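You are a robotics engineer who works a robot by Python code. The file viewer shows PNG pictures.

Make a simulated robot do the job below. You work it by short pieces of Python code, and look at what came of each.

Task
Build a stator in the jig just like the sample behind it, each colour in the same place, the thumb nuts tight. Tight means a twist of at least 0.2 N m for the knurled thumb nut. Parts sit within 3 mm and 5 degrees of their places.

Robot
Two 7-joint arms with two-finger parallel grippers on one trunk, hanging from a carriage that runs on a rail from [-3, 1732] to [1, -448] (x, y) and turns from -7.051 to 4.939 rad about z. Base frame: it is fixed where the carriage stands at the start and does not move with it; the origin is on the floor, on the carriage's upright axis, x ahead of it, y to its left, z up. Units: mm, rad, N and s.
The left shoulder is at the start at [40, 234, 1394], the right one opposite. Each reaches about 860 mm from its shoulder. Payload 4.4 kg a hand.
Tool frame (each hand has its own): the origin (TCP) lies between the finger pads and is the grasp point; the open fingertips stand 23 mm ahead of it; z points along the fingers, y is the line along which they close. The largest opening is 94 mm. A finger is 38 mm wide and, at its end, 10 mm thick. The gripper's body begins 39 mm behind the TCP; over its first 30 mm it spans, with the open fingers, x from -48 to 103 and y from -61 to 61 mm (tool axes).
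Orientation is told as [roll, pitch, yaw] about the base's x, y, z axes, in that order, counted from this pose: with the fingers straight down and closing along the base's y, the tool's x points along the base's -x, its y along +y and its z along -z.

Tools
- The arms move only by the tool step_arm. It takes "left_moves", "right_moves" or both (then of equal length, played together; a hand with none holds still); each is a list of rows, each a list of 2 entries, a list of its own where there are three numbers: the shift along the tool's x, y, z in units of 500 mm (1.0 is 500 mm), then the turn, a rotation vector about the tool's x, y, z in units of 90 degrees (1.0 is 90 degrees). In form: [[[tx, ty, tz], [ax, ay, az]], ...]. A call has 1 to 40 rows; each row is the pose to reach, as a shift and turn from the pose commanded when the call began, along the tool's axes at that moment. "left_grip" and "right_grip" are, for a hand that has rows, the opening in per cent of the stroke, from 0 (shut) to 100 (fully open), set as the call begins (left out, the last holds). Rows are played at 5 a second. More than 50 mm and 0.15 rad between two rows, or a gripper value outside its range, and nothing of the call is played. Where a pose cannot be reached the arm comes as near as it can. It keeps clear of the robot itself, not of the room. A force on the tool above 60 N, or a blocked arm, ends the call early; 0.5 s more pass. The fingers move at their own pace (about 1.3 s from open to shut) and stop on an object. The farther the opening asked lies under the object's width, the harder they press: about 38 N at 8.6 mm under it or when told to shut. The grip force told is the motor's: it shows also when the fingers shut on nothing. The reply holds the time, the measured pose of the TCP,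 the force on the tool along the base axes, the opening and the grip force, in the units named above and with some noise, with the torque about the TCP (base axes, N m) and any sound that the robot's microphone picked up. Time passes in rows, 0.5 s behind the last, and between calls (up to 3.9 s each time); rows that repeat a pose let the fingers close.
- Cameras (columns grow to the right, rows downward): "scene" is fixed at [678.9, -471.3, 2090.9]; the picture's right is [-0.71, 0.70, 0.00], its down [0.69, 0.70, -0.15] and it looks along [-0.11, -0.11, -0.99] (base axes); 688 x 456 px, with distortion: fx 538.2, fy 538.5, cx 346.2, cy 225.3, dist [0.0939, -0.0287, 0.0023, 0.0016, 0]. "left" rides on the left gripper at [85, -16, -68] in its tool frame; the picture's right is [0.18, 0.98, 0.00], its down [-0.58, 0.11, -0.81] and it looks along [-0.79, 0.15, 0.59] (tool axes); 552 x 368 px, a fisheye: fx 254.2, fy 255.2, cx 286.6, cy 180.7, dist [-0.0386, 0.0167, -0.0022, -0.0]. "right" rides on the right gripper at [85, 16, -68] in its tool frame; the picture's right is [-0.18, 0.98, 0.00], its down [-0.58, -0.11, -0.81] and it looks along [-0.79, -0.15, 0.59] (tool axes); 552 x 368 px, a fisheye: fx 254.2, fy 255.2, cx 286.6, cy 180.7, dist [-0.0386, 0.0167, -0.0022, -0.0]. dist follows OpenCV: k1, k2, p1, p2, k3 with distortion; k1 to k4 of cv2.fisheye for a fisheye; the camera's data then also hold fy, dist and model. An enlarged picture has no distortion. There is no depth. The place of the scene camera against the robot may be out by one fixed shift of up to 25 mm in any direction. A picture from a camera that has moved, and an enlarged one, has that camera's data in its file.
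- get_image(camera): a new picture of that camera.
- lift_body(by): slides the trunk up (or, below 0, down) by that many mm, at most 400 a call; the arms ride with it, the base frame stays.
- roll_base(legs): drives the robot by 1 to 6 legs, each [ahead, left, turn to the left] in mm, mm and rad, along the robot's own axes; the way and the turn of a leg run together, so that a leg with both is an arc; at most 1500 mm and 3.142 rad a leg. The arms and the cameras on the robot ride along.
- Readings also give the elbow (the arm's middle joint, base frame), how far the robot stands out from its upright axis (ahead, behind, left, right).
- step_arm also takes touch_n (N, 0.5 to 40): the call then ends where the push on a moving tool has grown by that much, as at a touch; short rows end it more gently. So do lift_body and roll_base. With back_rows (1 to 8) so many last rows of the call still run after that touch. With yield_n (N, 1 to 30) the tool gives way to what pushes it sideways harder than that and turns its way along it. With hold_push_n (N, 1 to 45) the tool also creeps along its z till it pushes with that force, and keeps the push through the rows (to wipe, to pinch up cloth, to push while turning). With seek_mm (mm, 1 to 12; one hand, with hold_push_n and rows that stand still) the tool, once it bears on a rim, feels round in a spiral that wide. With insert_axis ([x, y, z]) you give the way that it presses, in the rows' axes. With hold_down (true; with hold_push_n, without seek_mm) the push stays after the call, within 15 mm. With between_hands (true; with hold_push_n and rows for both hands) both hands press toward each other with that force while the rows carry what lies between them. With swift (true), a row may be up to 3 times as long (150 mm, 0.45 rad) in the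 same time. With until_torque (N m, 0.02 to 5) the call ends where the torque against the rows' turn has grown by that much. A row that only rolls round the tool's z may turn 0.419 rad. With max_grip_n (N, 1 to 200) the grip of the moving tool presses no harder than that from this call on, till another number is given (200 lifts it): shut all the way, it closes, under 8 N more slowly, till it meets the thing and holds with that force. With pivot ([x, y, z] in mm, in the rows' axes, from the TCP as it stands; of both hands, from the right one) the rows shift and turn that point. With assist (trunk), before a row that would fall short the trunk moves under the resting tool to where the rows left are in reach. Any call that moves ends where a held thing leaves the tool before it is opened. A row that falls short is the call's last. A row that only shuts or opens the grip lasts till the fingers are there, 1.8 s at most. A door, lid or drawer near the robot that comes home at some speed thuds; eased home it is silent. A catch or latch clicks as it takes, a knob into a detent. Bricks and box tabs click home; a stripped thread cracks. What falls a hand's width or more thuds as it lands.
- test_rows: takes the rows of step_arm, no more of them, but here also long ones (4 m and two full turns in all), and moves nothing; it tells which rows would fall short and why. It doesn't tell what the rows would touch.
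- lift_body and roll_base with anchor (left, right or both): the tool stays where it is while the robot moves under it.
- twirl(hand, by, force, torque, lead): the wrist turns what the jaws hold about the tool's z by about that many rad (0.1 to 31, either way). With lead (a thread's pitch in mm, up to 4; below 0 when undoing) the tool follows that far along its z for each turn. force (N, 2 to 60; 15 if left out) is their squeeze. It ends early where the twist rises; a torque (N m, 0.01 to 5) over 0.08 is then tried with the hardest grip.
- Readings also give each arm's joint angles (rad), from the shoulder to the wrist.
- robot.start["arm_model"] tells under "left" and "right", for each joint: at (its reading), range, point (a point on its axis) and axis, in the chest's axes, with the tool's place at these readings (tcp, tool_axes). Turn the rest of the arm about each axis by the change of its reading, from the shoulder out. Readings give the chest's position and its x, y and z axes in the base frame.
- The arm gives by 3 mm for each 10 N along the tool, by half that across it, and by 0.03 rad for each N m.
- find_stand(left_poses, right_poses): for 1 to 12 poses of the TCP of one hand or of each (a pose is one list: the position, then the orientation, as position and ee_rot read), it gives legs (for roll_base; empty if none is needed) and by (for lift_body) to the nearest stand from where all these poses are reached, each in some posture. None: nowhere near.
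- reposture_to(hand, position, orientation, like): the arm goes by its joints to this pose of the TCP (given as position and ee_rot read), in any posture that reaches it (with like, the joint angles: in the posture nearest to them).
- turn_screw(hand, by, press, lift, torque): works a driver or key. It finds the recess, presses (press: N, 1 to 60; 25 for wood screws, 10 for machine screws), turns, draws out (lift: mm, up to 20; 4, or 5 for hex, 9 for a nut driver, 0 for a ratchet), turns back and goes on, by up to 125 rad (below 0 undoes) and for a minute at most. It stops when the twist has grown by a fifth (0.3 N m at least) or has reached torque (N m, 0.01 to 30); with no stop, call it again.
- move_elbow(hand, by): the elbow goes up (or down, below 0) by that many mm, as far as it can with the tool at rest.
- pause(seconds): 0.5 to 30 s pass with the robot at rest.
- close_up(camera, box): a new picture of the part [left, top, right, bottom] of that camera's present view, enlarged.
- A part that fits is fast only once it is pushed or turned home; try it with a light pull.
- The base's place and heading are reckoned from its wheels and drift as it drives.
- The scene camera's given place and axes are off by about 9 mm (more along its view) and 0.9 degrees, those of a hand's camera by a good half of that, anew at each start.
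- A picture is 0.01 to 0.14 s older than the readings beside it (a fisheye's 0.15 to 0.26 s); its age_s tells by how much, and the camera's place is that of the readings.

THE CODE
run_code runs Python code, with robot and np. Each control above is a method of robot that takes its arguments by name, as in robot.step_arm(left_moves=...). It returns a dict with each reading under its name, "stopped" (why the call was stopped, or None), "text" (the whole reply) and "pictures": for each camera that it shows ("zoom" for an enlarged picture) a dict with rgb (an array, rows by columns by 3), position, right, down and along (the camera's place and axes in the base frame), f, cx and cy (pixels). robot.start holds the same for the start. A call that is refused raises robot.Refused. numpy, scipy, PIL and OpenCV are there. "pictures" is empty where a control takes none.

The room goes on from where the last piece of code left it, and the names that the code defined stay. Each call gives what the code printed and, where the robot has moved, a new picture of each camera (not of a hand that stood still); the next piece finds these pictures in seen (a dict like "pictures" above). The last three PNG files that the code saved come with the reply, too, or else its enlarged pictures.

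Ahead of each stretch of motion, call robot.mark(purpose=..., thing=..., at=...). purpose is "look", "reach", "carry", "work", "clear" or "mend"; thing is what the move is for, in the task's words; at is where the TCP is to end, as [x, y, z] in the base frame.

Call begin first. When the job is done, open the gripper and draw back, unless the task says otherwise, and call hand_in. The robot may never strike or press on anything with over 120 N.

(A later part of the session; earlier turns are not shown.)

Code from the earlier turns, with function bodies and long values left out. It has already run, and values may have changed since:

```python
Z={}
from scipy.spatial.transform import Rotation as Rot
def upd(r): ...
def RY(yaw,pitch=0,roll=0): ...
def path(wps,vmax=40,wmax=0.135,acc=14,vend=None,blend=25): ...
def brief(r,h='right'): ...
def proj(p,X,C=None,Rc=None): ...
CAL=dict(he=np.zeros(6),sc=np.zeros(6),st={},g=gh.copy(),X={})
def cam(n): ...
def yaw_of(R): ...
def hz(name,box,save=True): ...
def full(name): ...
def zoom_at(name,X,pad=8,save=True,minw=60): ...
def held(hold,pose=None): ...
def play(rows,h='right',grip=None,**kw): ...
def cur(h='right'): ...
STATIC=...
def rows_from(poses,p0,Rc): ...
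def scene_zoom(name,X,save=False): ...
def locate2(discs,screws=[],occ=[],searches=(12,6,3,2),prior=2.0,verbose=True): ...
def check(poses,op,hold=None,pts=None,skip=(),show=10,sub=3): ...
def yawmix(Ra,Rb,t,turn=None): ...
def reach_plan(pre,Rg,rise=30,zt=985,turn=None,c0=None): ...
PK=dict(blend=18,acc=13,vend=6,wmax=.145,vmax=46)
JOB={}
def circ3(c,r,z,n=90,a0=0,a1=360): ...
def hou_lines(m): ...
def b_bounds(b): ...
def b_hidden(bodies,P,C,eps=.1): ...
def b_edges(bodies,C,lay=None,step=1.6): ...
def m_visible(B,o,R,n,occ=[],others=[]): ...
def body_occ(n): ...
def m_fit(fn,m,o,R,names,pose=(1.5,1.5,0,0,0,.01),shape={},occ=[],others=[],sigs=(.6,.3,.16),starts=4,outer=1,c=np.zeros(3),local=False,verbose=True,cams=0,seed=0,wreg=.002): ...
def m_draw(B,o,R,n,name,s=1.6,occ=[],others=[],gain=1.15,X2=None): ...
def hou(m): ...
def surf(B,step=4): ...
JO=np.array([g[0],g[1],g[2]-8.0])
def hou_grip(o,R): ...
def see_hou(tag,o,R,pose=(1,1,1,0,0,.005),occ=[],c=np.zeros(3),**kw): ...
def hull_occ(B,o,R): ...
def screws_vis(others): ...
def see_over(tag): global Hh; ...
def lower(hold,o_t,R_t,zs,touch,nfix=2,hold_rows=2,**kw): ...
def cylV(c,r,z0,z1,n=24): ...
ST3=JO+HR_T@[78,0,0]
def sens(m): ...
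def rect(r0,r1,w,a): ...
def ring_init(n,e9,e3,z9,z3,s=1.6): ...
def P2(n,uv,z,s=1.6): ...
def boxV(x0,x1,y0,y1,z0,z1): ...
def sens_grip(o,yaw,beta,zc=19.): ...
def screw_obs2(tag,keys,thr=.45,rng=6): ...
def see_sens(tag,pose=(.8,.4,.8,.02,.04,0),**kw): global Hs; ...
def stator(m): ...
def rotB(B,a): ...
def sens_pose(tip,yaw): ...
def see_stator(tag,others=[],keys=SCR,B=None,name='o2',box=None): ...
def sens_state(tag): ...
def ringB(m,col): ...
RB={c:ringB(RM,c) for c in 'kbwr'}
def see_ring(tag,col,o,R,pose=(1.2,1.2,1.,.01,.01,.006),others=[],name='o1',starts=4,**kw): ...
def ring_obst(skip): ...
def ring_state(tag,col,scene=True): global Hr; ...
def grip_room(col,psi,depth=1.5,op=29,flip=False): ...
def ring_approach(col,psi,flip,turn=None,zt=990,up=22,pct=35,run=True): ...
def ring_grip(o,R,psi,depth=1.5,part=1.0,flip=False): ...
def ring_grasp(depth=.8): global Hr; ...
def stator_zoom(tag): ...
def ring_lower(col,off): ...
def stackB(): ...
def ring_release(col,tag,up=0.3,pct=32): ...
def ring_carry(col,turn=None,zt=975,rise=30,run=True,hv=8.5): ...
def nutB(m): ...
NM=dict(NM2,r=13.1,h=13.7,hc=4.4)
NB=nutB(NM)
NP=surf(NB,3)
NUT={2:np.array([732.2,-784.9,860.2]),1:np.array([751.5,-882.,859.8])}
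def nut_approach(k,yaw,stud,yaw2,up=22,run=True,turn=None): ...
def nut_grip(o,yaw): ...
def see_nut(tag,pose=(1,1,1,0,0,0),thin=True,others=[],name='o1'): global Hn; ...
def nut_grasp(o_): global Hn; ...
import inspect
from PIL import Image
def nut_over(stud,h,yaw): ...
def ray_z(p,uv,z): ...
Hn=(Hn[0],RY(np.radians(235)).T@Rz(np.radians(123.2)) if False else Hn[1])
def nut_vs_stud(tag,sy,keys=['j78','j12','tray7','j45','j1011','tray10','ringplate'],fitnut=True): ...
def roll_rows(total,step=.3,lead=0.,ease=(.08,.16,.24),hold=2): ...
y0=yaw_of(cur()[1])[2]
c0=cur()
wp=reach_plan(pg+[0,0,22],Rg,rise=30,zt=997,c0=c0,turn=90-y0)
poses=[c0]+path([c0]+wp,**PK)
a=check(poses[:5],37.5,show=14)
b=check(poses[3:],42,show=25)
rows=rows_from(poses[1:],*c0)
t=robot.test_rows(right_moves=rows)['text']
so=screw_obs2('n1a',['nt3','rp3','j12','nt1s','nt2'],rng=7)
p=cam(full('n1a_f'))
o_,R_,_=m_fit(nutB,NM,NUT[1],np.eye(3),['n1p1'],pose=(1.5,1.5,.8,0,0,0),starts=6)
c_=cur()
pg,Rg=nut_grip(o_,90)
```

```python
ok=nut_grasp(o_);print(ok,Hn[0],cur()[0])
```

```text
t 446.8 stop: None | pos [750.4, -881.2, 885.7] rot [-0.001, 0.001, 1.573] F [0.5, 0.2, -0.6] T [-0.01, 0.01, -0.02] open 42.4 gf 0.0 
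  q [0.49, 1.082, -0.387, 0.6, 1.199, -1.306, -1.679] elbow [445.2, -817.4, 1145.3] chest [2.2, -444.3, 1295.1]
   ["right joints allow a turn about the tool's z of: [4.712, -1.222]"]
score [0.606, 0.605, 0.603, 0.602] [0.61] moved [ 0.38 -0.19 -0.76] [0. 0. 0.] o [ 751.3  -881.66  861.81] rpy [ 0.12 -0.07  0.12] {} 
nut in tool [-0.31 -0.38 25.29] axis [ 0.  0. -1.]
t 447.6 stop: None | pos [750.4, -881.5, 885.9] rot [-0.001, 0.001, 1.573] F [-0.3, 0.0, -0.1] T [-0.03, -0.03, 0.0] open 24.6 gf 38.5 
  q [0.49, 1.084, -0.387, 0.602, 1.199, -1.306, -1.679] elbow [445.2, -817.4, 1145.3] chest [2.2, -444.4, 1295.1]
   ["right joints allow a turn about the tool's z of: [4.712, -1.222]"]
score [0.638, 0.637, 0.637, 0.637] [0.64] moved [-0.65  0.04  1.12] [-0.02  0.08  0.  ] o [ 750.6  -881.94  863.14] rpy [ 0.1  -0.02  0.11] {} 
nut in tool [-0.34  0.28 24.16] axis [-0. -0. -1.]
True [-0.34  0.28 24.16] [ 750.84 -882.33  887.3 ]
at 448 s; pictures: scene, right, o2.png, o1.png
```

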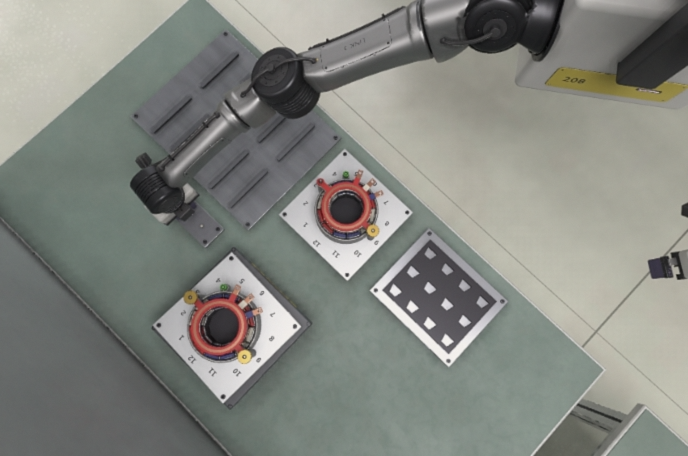

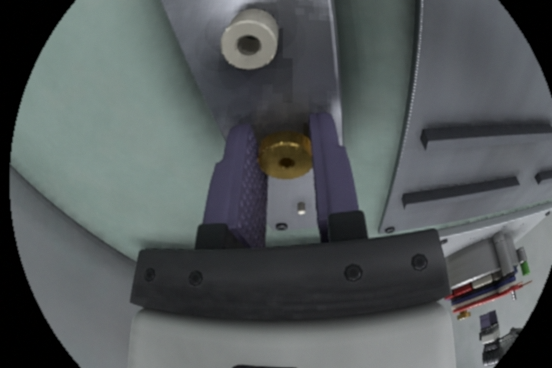

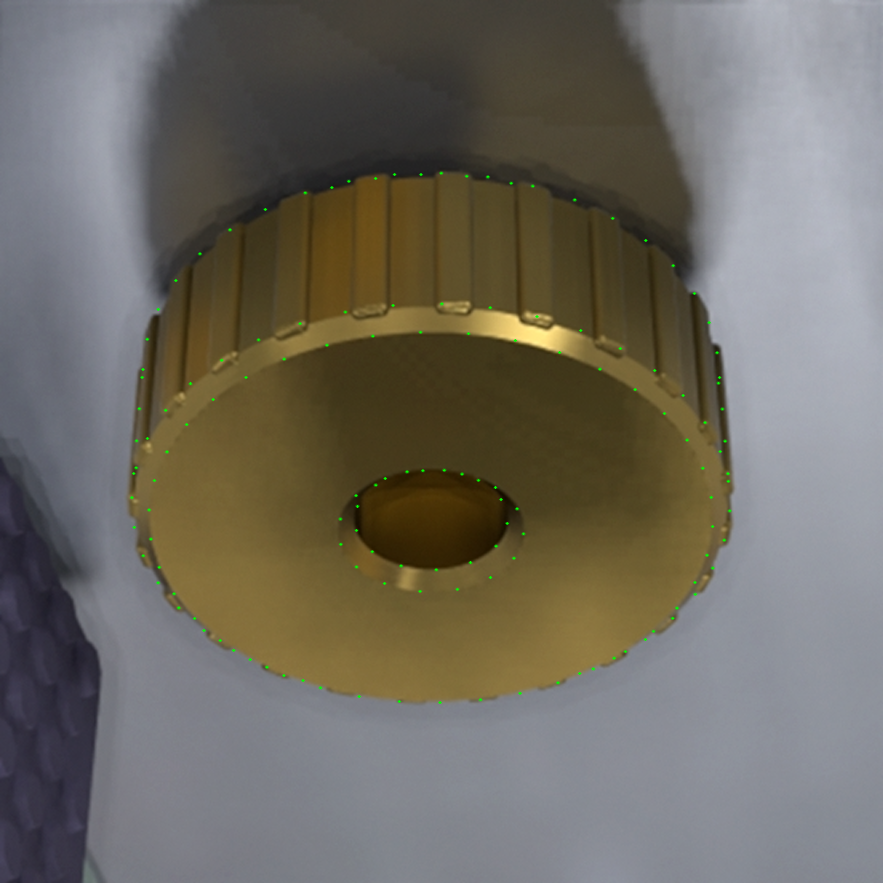

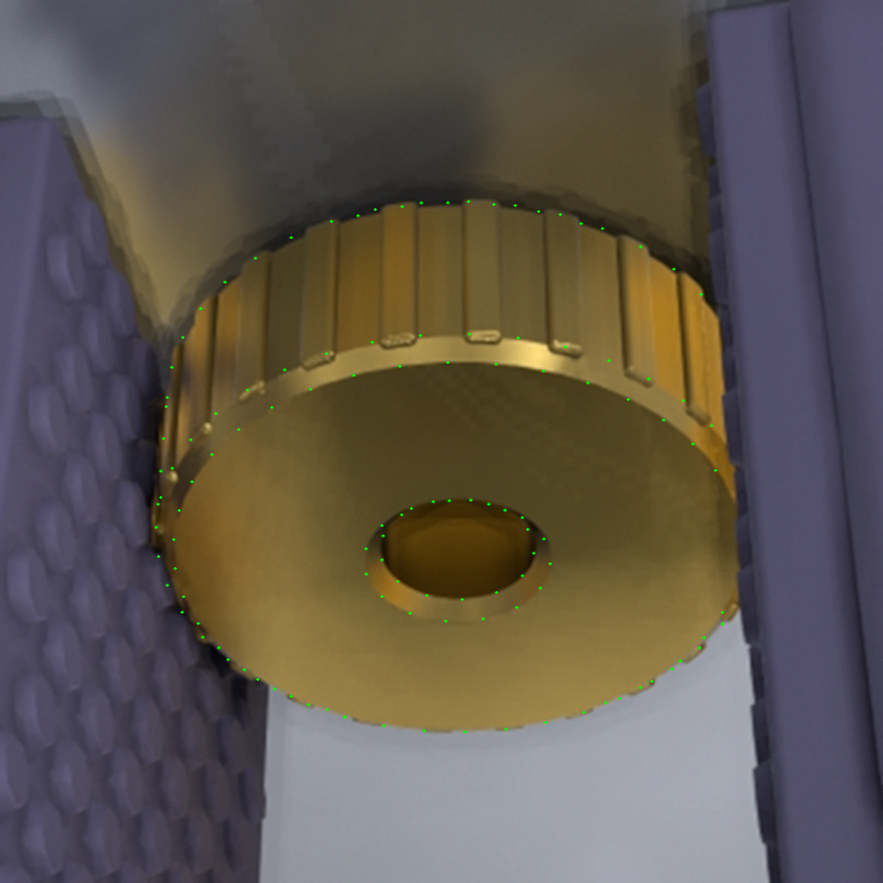

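```python
Hn=(np.array([-.55,.25,24.4]),Hn[1])
c0=cur();pA,RA=nut_over(ST3,10,235)
up=c0[0]+[0,0,35]
mid1=c0[0]+(pA-c0[0])*.25;mid1[2]=975;mid2=c0[0]+(pA-c0[0])*.85;mid2[2]=1008
wp=[(up,c0[1]),(mid1,yawmix(c0[1],RA,.22,145)),(mid2,yawmix(c0[1],RA,.88,145)),(pA+[0,0,10],RA),(pA,RA)]
poses=[c0]+path([c0]+wp,**PK)
a=check(poses[2:],25,hold=Hn,pts=NP,skip=('nut1',),show=25);print([(p-c0[0]).round(1) for p,R in poses[:4]])
rows=rows_from(poses[1:],*c0);t=robot.test_rows(right_moves=rows)['text'];print(t)
if a>8 and 'short' not in t:
    robot.mark(purpose='carry',thing='thumb nut',at=pA.tolist())
    r=play(rows+[rows[-1]]*2);STATIC.pop('nut1',None);print(cur()[0]-pA)
    t,on,Rn=nut_vs_stud('n1s1',-1)
```

```text
clear: {'load/stud3': '9.9@21.0', 'finger/stud3': '13.3@21.0', 'load/Rr5': '23.6@21.0', 'load/Rr4': '23.6@21.0'} of 21
[array([0., 0., 0.]), array([-0. ,  0. , 12.9]), array([-3.8,  3. , 37.2]), array([-17.5,  13.9,  49.8])]
every row is in reach
t 452.9 stop: None | pos [502.1, -682.1, 991.4] rot [-0.003, 0.0, -2.187] F [0.6, 0.3, -0.1] T [-0.03, -0.03, -0.02] open 24.6 gf 38.5 
  q [-0.218, 1.908, -0.555, 2.22, 1.356, -0.754, -2.815] elbow [410.0, -882.6, 1395.7] chest [1.4, -443.8, 1294.7]
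   ["right joints allow a turn about the tool's z of: [5.76, -0.175]"]
[-0.28  1.23 -1.11]
  j78 score 0.70 shift mm [0.45 1.45] [76.57 40.43]
  tray7 score 0.13 shift mm [ 6.44 -4.63] [34.36 15.34]
score [0.571, 0.571, 0.571, 0.571] [0.58] moved [-0.46 -0.81  0.88] [ 0.    0.   -0.04] o [ 500.62 -607.56  863.94] rpy [ 0.    0.   -0.04] {} 
score [0.735, 0.733, 0.732, 0.732] [0.73] moved [-0.24 -0.32 -0.35] [-0.28  0.03  0.  ] o [ 500.5  -683.88  966.6 ] rpy [  0.36   0.02 144.71] {} 
stud tip [ 500.57 -685.56  958.94] nut(Hn)-tip [0.17 2.04 8.01] nut(fit)-tip [-0.07  1.68  7.66] | stud tip in tool [-2.3   1.32 32.41] nut in tool [-0.99  0.26 24.75]
at 453 s; pictures: scene, right, o2.png, o1.png
```

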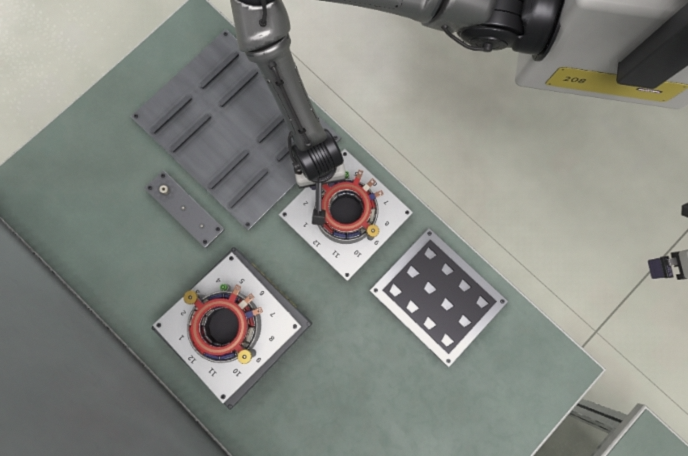

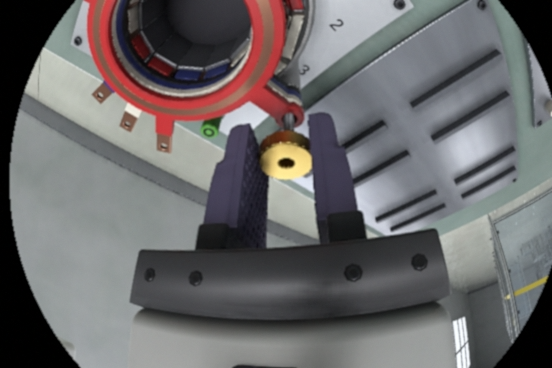

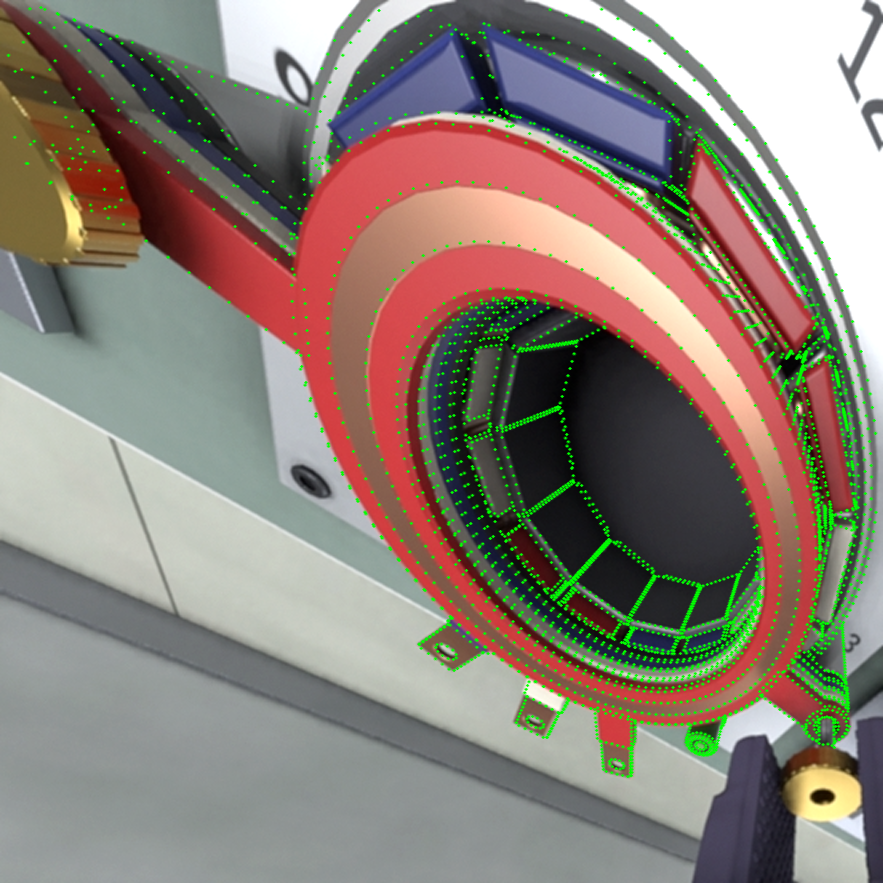

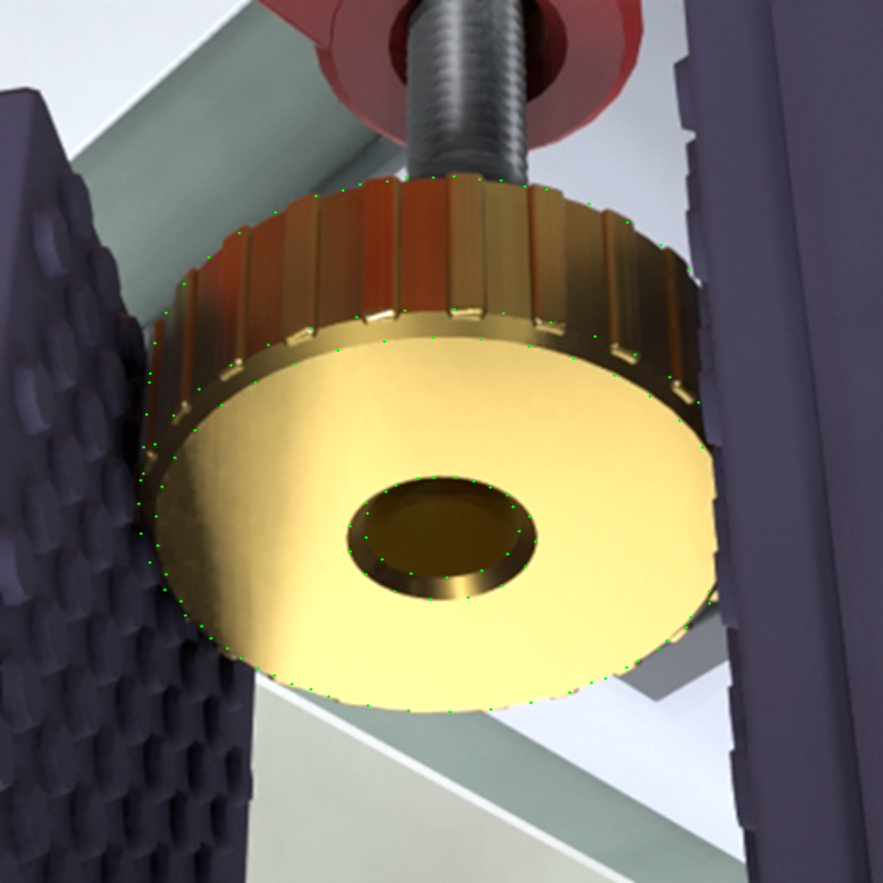

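```python
tip=t.copy();Hn=(np.array([-.8,.25,24.6]),Hn[1])
RA=RY(np.radians(235));Rt=RA@Hn[1]
robot.mark(purpose='carry',thing='thumb nut',at=(tip-[0,0,9]-RA@Hn[0]).tolist())
r=lower(Hn,tip,Rt,[6,4.3,3,1.9,.9,0,-.9,-1.8,-2.8,-4,-5.3,-6.6,-7.8,-8.8,-9.6,-10.3],3,nfix=3,hold_rows=2)
print(held(Hn)[0]-tip)
t,on,Rn=nut_vs_stud('n1s2',-1)
```

```text
t 456.9 stop: stopped in row 17 (right hand): the force on the tool changed by as much as was asked; the commanded pose now lies on the row's line, as far along as the tool got | pos [502.4, -684.5, 975.0] rot [0.0, -0.001, -2.18] F [-0.1, -0.5, 1.4] T [0.02, -0.04, -0.01] open 24.6 gf 37.9 
  q [-0.246, 1.859, -0.545, 2.196, 1.309, -0.766, -2.813] elbow [411.5, -887.8, 1377.9] chest [1.4, -443.9, 1294.7]
   ["right joints allow a turn about the tool's z of: [5.76, -2.793]", "stopped in row 17 (right hand): the force on the tool changed by as much as was asked; the commanded pose now lies on the row's line, as far along as the tool got"]
[ 0.8   0.55 -8.98]
  j12 score 0.70 shift mm [0.72 0.18] [407.21   9.25]
  tray7 score 0.15 shift mm [-7.31 -2.07] [22.34 21.63]
score [0.563, 0.563, 0.562, 0.562] [0.57] moved [ 0.59 -0.07  1.05] [ 0.    0.   -0.04] o [ 501.67 -606.82  864.11] rpy [ 0.    0.   -0.04] {} 
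score [0.725, 0.724, 0.724, 0.723] [0.72] moved [-0.17 -0.18 -0.27] [-0.45 -0.    0.  ] o [ 501.2  -685.27  949.69] rpy [  0.37   0.23 145.04] {} 
stud tip [ 501.61 -684.82  959.11] nut(Hn)-tip [-0.24 -0.2  -9.15] nut(fit)-tip [-0.41 -0.45 -9.42] | stud tip in tool [-0.5   0.31 15.45] nut in tool [-1.11  0.25 24.87]
at 458 s; pictures: scene, right, o2.png, o1.png
```

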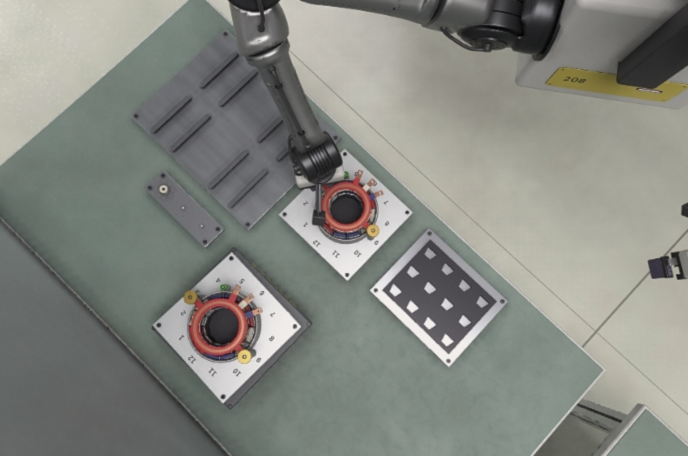

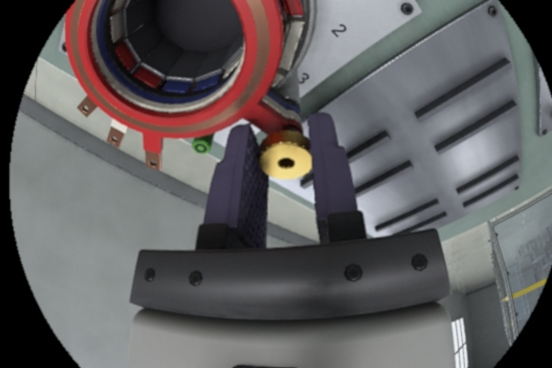

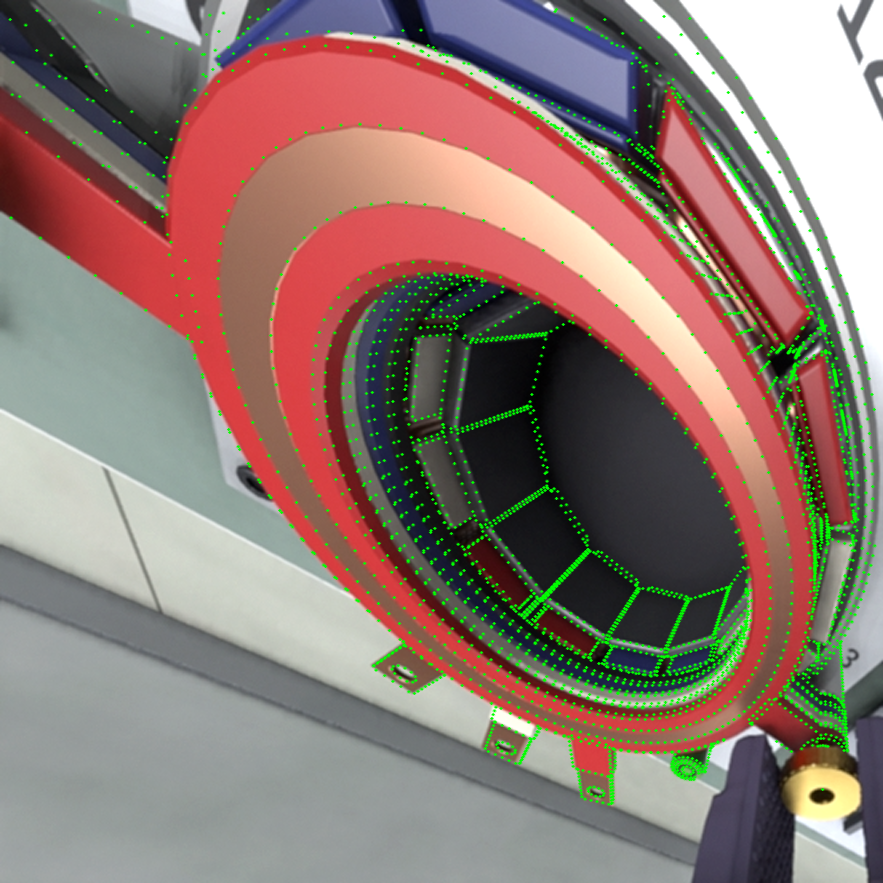

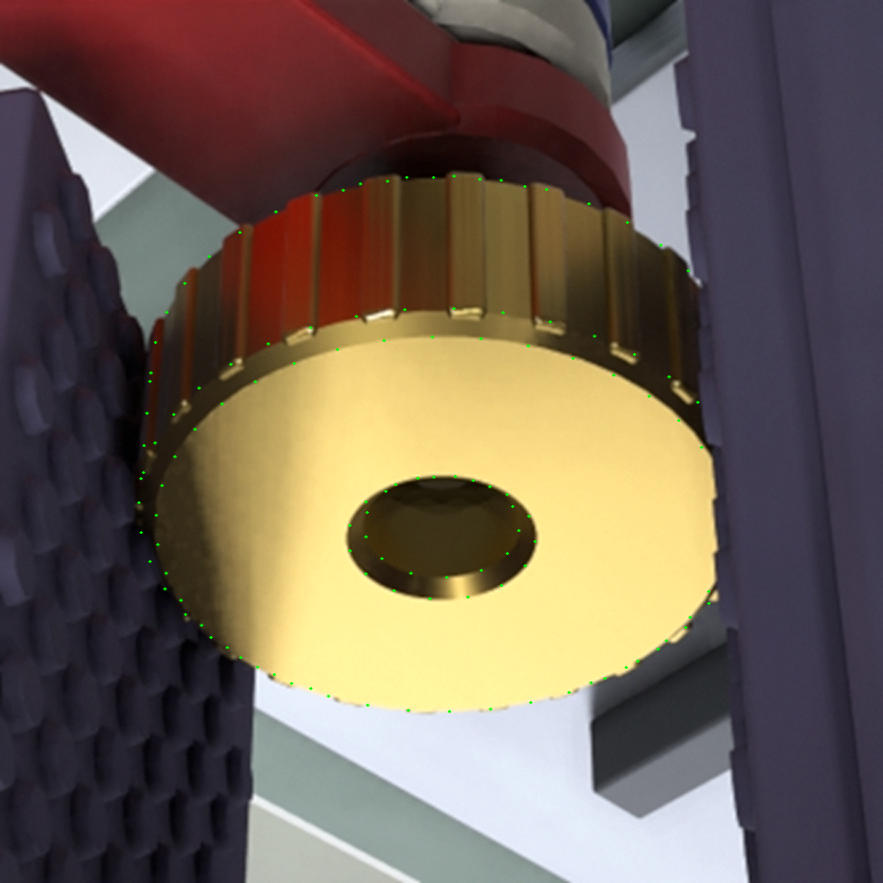

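```python
rows=roll_rows(5.2,step=.34,hold=3);tt=robot.test_rows(right_moves=rows)['text'];print(tt)
c=cur();poses=[(c[0]-[0,0,5.5],c[1]@Rot.from_rotvec([0,0,a]).as_matrix()) for a in np.linspace(0,6.28,36)]
a=check(poses,38,show=25)
if a>2 and 'short' not in tt:
    robot.mark(purpose='work',thing='thumb nut',at=(cur()[0]-[0,0,1]).tolist())
    r=play(rows,hold_push_n=3,until_torque=.18);print(r['right_mean force'])
    hz('n1s4',[226,60,346,180],True)
```

```text
every row is in reach
clear: {'finger/Rr0': '3.6@23.3', 'finger/Rr4': '3.7@8.7', 'finger/Rw0': '9.3@6.0', 'finger/Rw4': '9.4@10.3', 'finger/Rr5': '10.3@8.3', 'finger/Rw5': '13.5@9.3', 'finger/stud3': '14.0@9.7', 'finger/Rb0': '16.4@30.7', 'finger/Rb4': '16.4@32.3', 'finger/sensor': '18.9@1.3', 'finger/Rb5': '19.2@9.7', 'finger/Rk0': '21.4@6.7', 'finger/Rk4': '21.4@19.3', 'finger/Rk5': '23.4@1.0'} of 35
t 462.1 stop: None | pos [501.3, -684.2, 974.1] rot [-0.002, -0.002, -1.098] F [0.2, -0.4, 0.0] T [0.02, -0.04, 0.05] open 24.6 gf 38.3 
  q [0.15, 1.745, -0.836, 2.194, 1.286, -0.922, 2.332] elbow [383.7, -914.7, 1338.3] chest [1.5, -443.8, 1294.7]
   ["right joints allow a turn about the tool's z of: [0.698, -6.283]"]
[-0.3, -0.22, 3.18]
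at 462 s; pictures: scene, right, n1s4.png
```

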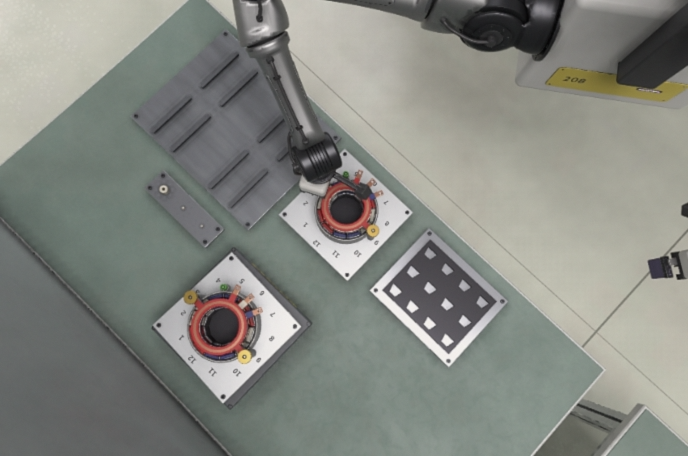

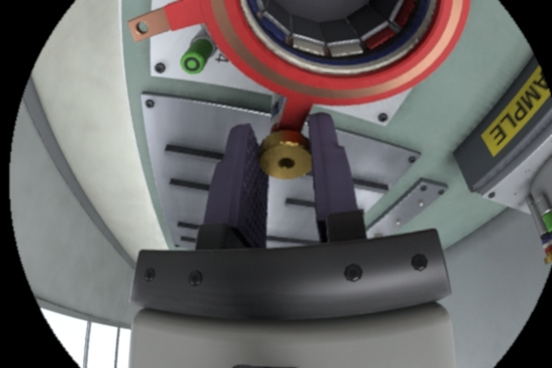

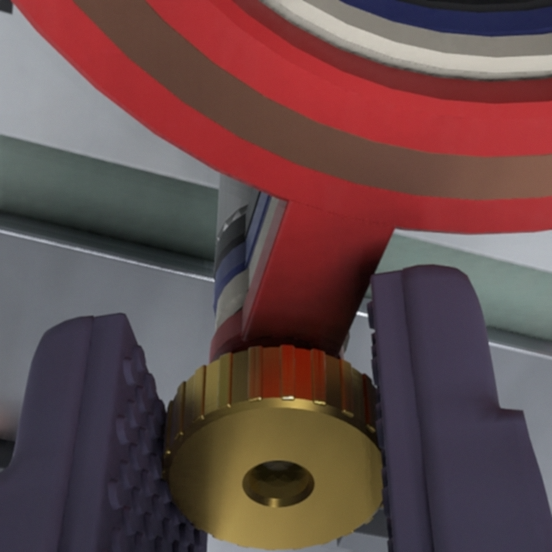

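```python
robot.mark(purpose='work',thing='thumb nut',at=(cur()[0]-[0,0,3.8]).tolist())
r=upd(robot.twirl(hand='right',by=31,lead=1.0,torque=.32,force=15));brief(r)
hz('n1s6',[226,60,346,180],True)
```

```text
t 530.3 stop: None | pos [500.6, -683.5, 969.7] rot [0.006, -0.009, -1.448] F [0.2, -0.3, 0.7] T [-0.03, -0.02, 0.01] open 39.1 gf 0.2 
  q [0.169, 1.728, -0.859, 2.192, 1.257, -0.934, 2.697] elbow [389.9, -916.6, 1332.1] chest [1.4, -443.8, 1294.7]
   ['fingers rolled: 19.199', 'strokes: 7']
at 530 s; pictures: scene, right, n1s6.png
```

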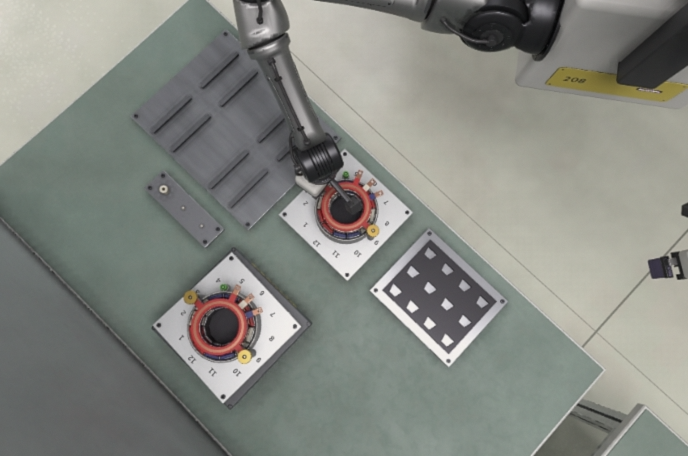

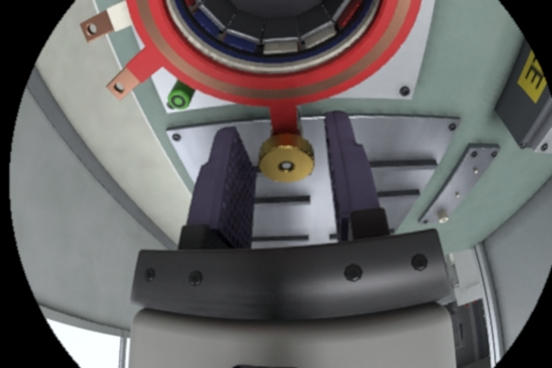

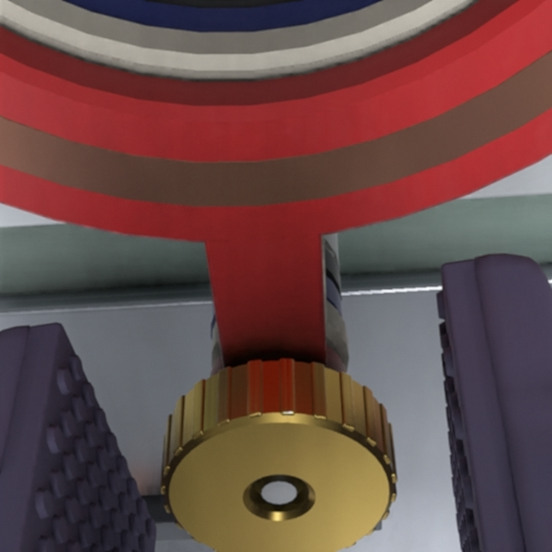

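```python
r=upd(robot.twirl(hand='right',by=12,lead=1.0,torque=.32,force=15));brief(r)
hz('n1s8',[226,60,346,180],True)
```

```text
t 583.9 stop: the twist at the wrist rose to the torque asked for | pos [501.9, -685.5, 968.0] rot [-0.003, 0.004, 1.599] F [0.5, 0.1, 0.3] T [0.0, 0.01, 0.0] open 39.2 gf 0.0 
  q [-0.017, 1.761, -0.71, 2.189, 1.269, -0.874, -0.337] elbow [396.5, -907.4, 1345.1] chest [1.4, -443.8, 1294.7]
   ['fingers rolled: 7.313', 'strokes: 6', 'stopped: the twist at the wrist rose to the torque asked for']
at 584 s; pictures: scene, right, n1s8.png
```

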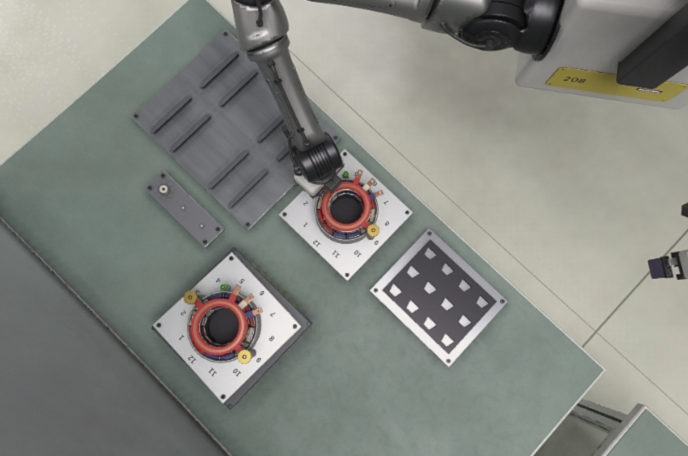

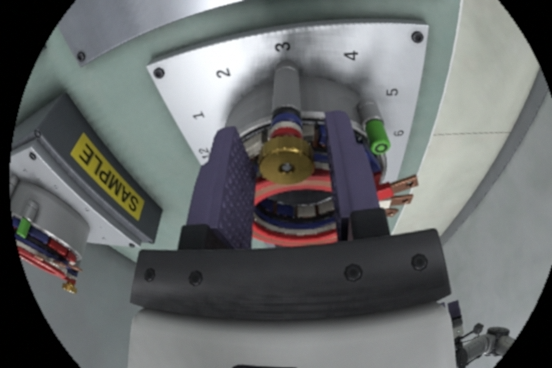

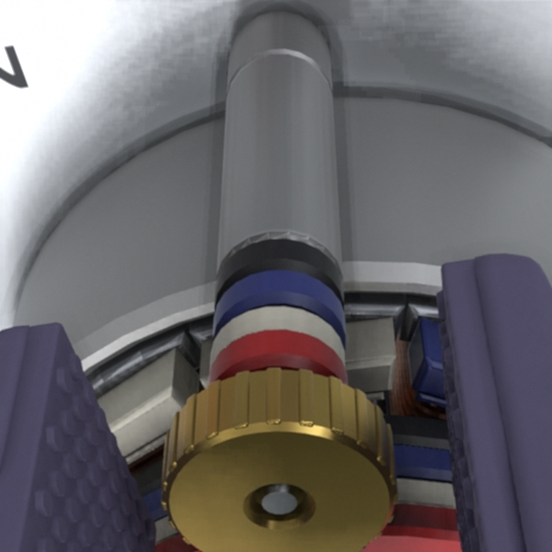

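```python
t,on,Rn=nut_vs_stud('n1s9',-1)
hz('n1top',[266,150,306,190],True)
```

```text
j12 score 0.71 shift mm [1.53 0.43] [156.49  74.01]
  j45 score 0.71 shift mm [0.54 0.46] [417.8   37.38]
station [ 0.95 -0.76  0.46 -0.02  0.11 -0.35] +- [0.2  0.16 0.2 ] n [] 2 med 0.03
score [0.493, 0.493, 0.493, 0.493] [0.49] moved [ 0.38 -0.19  0.22] [0.   0.   0.03] o [ 501.46 -606.94  863.29] rpy [0.   0.   0.03] {} 
score [0.628, 0.628, 0.628, 0.628] [0.64] moved [-0.09  0.72  2.74] [0.04 0.53 0.  ] o [ 501.32 -684.39  945.21] rpy [-0.12  0.43  1.51] {} 
stud tip [ 501.5  -684.94  958.29] nut(Hn)-tip [ -0.    -0.18 -15.82] nut(fit)-tip [ -0.18   0.55 -13.08] | stud tip in tool [-0.93  0.19  8.78] nut in tool [-1.52  0.4  21.86]
at 584 s; pictures: o2.png, o1.png, n1top.png
```

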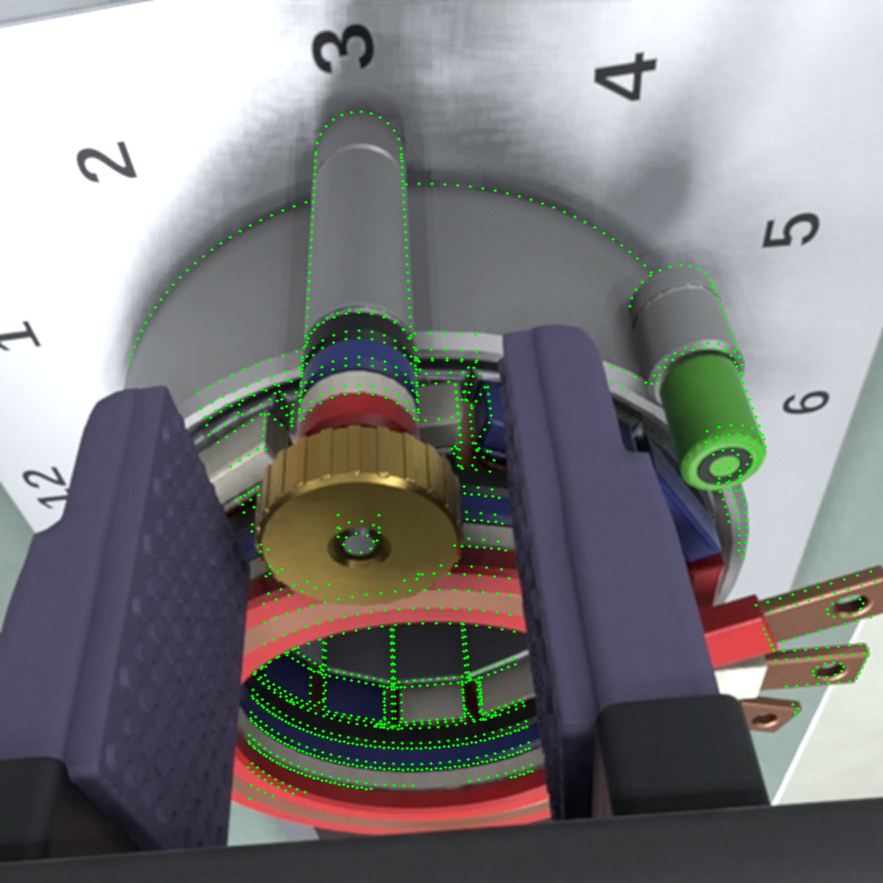

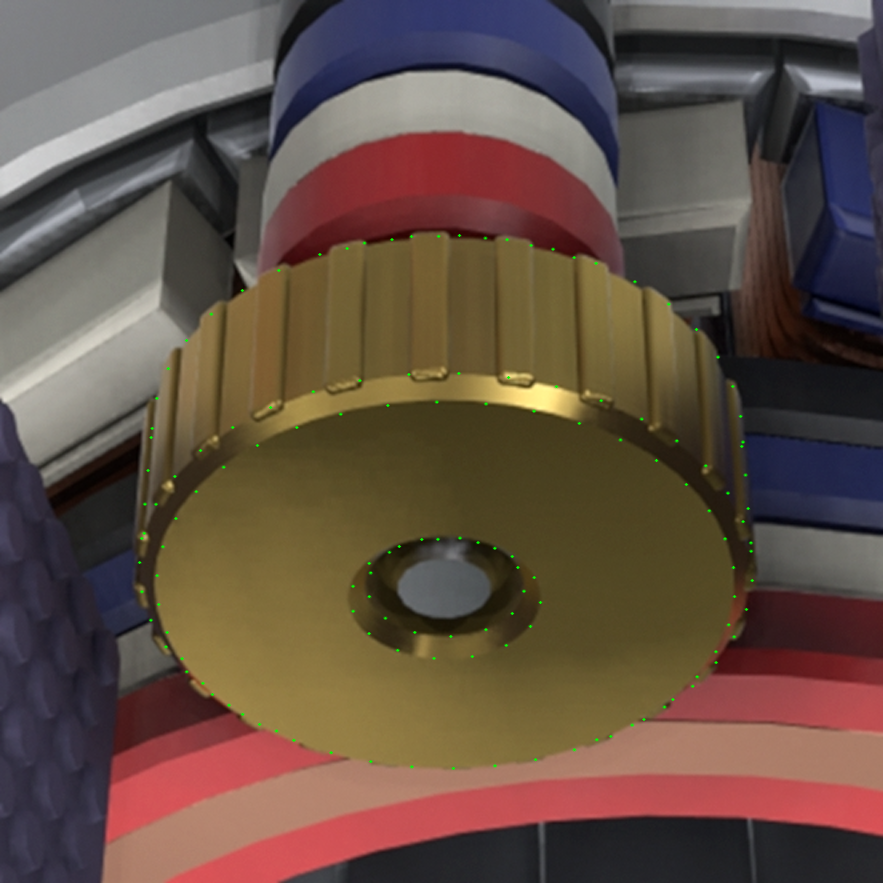

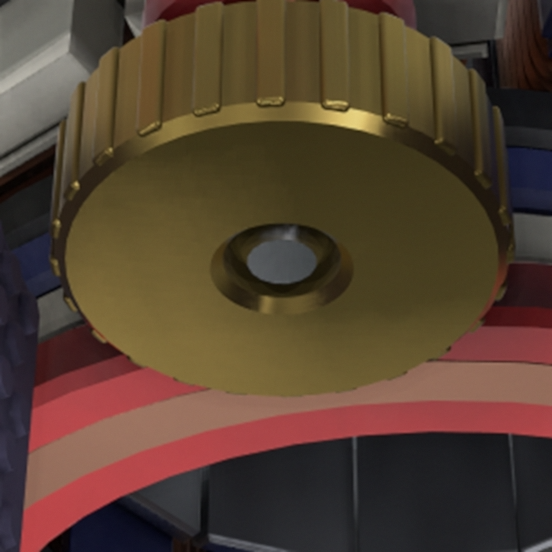

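```python
c=cur();print(c[0],yaw_of(c[1]))
print(RB['r'] if 'r' in RB else list(RB.keys()))
for yw in (100,97,91.6,85,80,70,50,0):
    for dz in (0,2.5):
        print(yw,dz,end=' ');check([(c[0]-[0,0,dz],RY(np.radians(yw)))]*2,26,skip=('stud3',),show=7)
# depth of the stud's tip under each nut's top
import cv2
for n,box in (('n2s6',None),('n2s8',None),('n1s6',None),('n1s8',None)):
    im=Z[n]['rgb'] if isinstance(Z[n],dict) else cam(n)['rgb'];print(n,im.shape)
ims=[cv2.resize(cam(n)['rgb'][440:545,225:330],None,fx=5,fy=5,interpolation=cv2.INTER_CUBIC) for n in ('n2s6','n2s8','n1s6','n1s8')]
Image.fromarray(np.vstack([np.hstack(ims[:2]),np.hstack(ims[2:])])).save('o1.png')
```

```text
[ 501.69 -685.84  967.07] [-0.18  0.16 91.51]
[('rev', (0, 0), [(np.float64(38.60790213258832), 0), (np.float64(53.99917645351275), 0), (np.float64(53.99917645351275), np.float64(4.133213308107077)), (np.float64(53.10458572577239), np.float64(5.027804035847439)), (np.float64(39.50249286032869), np.float64(5.027804035847439)), (np.float64(38.60790213258832), np.float64(4.133213308107077))]), ('line', (0, 0), [(np.float64(43.902029118254376), np.float64(5.027804035847439)), (np.float64(48.86012769072197), np.float64(5.027804035847439))]), ('box', [(np.float64(5.950258463637697), np.float64(51.49917645351275)), (np.float64(5.950258463637698), np.float64(72.48701631280564)), (np.float64(-5.950258463637689), np.float64(72.48701631280564)), (np.float64(-5.95025846363769), np.float64(51.49917645351275))], 0, np.float64(4.97780403584744)), ('rev', (0, 78), [(np.float64(3.512983687194368), 0), (np.float64(8.479727615742604), 0), (np.float64(8.479727615742604), np.float64(4.1016884571058165)), (np.float64(7.553612037000981), np.float64(5.027804035847439)), (np.float64(4.508422405018885), np.float64(5.027804035847439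)), (np.float64(3.512983687194368), np.float64(4.032365318022923))]), ('box', [(np.float64(-5.95025846363769), np.float64(-51.49917645351275)), (np.float64(-5.950258463637689), np.float64(-72.48701631280564)), (np.float64(5.950258463637698), np.float64(-72.48701631280564)), (np.float64(5.950258463637697), np.float64(-51.49917645351275))], 0, np.float64(4.97780403584744)), ('rev', (0, -78), [(np.float64(3.512983687194368), 0), (np.float64(8.479727615742604), 0), (np.float64(8.479727615742604), np.float64(4.1016884571058165)), (np.float64(7.553612037000981), np.float64(5.027804035847439)), (np.float64(4.508422405018885), np.float64(5.027804035847439)), (np.float64(3.512983687194368), np.float64(4.032365318022923))]), ('box', [(np.float64(-49.967493789445946), np.float64(-13.822751496571303)), (np.float64(-64.99591915042552), np.float64(-19.91811467345107)), (np.float64(-60.507449105810565), np.float64(-30.984663965599854)), (np.float64(-45.47902374483099), np.float64(-24.88930078872009))], 0, np.float64(4.97780403584744)), ('box', [(np.float64(-63.798173326991765), np.float64(-20.210589863025398)), (np.float64(-82.50899008468402), np.float64(-27.799490279053302)), (np.float64(-78.56265161193743), np.float64(-37.52938683579855)), (np.float64(-59.851834854245176), np.float64(-29.940486419770643))], np.float64(1.5260414595765583), np.float64(3.5260414595765583)), ('line', (np.float64(-74.69161197906685), np.float64(-30.29409205179166)), [(2.8, np.float64(3.5260414595765583))])]
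100 0 clear: {'finger/Rr4': '4.3@0.0', 'finger/Rr5': '5.0@0.0', 'finger/Rr0': '6.3@0.0'} of 1
100 2.5 clear: {'finger/Rr5': '4.3@0.0', 'finger/Rr4': '4.3@0.0', 'finger/Rw4': '4.9@0.0', 'finger/Rr0': '6.1@0.0', 'finger/Rw5': '6.9@0.0'} of 1
97 0 clear: {'finger/Rr5': '5.0@0.0', 'finger/Rr4': '5.3@0.0', 'finger/Rr0': '7.0@0.0'} of 1
97 2.5 clear: {'finger/Rr5': '4.3@0.0', 'finger/Rw4': '5.3@0.0', 'finger/Rr4': '5.3@0.0', 'finger/Rw5': '6.7@0.0', 'finger/Rr0': '6.9@0.0'} of 1
91.6 0 clear: {'finger/Rr5': '5.1@0.0', 'finger/Rr4': '6.5@0.0'} of 1
91.6 2.5 clear: {'finger/Rr5': '4.4@0.0', 'finger/Rw4': '6.5@0.0', 'finger/Rr4': '6.5@0.0', 'finger/Rw5': '6.6@0.0'} of 1
85 0 clear: {'finger/Rr5': '4.8@0.0', 'finger/Rr4': '4.9@0.0'} of 1
85 2.5 clear: {'finger/Rr5': '4.1@0.0', 'finger/Rr4': '4.9@0.0', 'finger/Rw4': '4.9@0.0', 'finger/Rw5': '6.5@0.0'} of 1
80 0 clear: {'finger/Rr4': '3.2@0.0', 'finger/Rr5': '4.6@0.0', 'finger/Rr0': '6.2@0.0'} of 1
80 2.5 clear: {'finger/Rr4': '3.2@0.0', 'finger/Rr5': '3.9@0.0', 'finger/Rw4': '4.9@0.0', 'finger/Rr0': '5.8@0.0', 'finger/Rw5': '6.6@0.0'} of 1
70 0 clear: {'finger/Rr4': '1.7@0.0', 'finger/Rr0': '3.6@0.0', 'finger/Rr5': '4.4@0.0'} of 1
70 2.5 clear: {'finger/Rr4': '-0.5@0.0', 'finger/Rr0': '2.5@0.0', 'finger/Rr5': '3.7@0.0', 'finger/Rw4': '4.9@0.0', 'finger/Rw0': '5.9@0.0', 'finger/Rw5': '6.8@0.0'} of 1
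50 0 clear: {'finger/Rr0': '1.7@0.0', 'finger/Rr4': '1.7@0.0', 'finger/Rr5': '4.6@0.0'} of 1
50 2.5 clear: {'finger/Rr0': '-0.8@0.0', 'finger/Rr4': '-0.8@0.0', 'finger/Rr5': '3.9@0.0', 'finger/Rw0': '4.9@0.0', 'finger/Rw4': '4.9@0.0', 'finger/Rw5': '6.4@0.0'} of 1
0 0 clear: {'finger/Rr4': '1.7@0.0', 'finger/Rr0': '3.3@0.0', 'finger/Rr5': '4.5@0.0'} of 1
0 2.5 clear: {'finger/Rr4': '-0.8@0.0', 'finger/Rr0': '2.2@0.0', 'finger/Rr5': '3.6@0.0', 'finger/Rw4': '4.9@0.0', 'finger/Rw0': '5.7@0.0', 'finger/Rw5': '6.4@0.0'} of 1
n2s6 (552, 552, 3)
n2s8 (552, 552, 3)
n1s6 (552, 552, 3)
n1s8 (552, 552, 3)
at 584 s; pictures: o1.png
```

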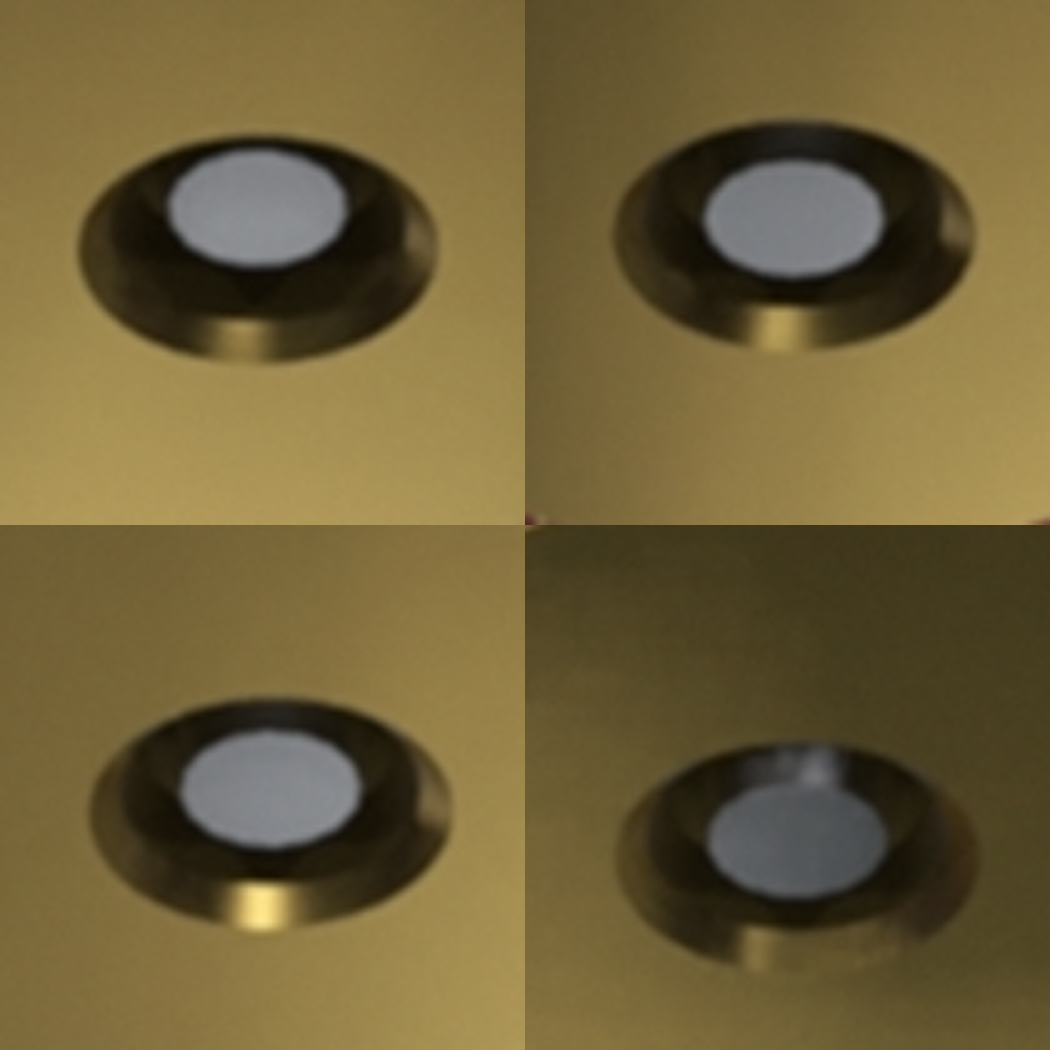

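```python
STATIC['nutB']=np.vstack([circ3(ST3,13.6,JO[2]+82,12),circ3(ST3,13.6,JO[2]+96,12)])
c0=cur();Rv=RY(np.radians(91.5));end=np.array([470,-820,1070.])
wp=[(c0[0]+[0,0,45],Rv),(end,Rv)]
poses=[c0]+path([c0]+wp,**PK)
a=check(poses[:3],39,show=15);b=check(poses[1:],94,show=15)
rows=rows_from(poses[1:],*c0);tt=robot.test_rows(right_moves=rows)['text'];print(tt)
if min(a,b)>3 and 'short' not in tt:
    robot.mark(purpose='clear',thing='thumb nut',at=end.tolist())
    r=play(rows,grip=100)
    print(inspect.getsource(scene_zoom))
```

```text
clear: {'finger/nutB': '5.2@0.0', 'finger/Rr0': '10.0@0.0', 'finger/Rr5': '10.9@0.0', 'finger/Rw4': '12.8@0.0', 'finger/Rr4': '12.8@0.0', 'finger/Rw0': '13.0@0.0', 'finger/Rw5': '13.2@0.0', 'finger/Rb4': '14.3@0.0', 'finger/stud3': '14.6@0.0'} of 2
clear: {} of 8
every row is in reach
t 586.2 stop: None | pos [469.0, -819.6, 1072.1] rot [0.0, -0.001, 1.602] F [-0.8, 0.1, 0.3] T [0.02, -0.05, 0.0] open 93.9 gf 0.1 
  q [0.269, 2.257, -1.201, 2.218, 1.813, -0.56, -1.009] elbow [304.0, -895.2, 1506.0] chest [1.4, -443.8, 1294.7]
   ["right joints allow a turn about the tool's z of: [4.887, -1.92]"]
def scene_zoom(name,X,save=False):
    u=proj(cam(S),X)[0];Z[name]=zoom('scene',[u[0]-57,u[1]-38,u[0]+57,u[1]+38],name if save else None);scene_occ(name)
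at 586 s; pictures: scene, right
```

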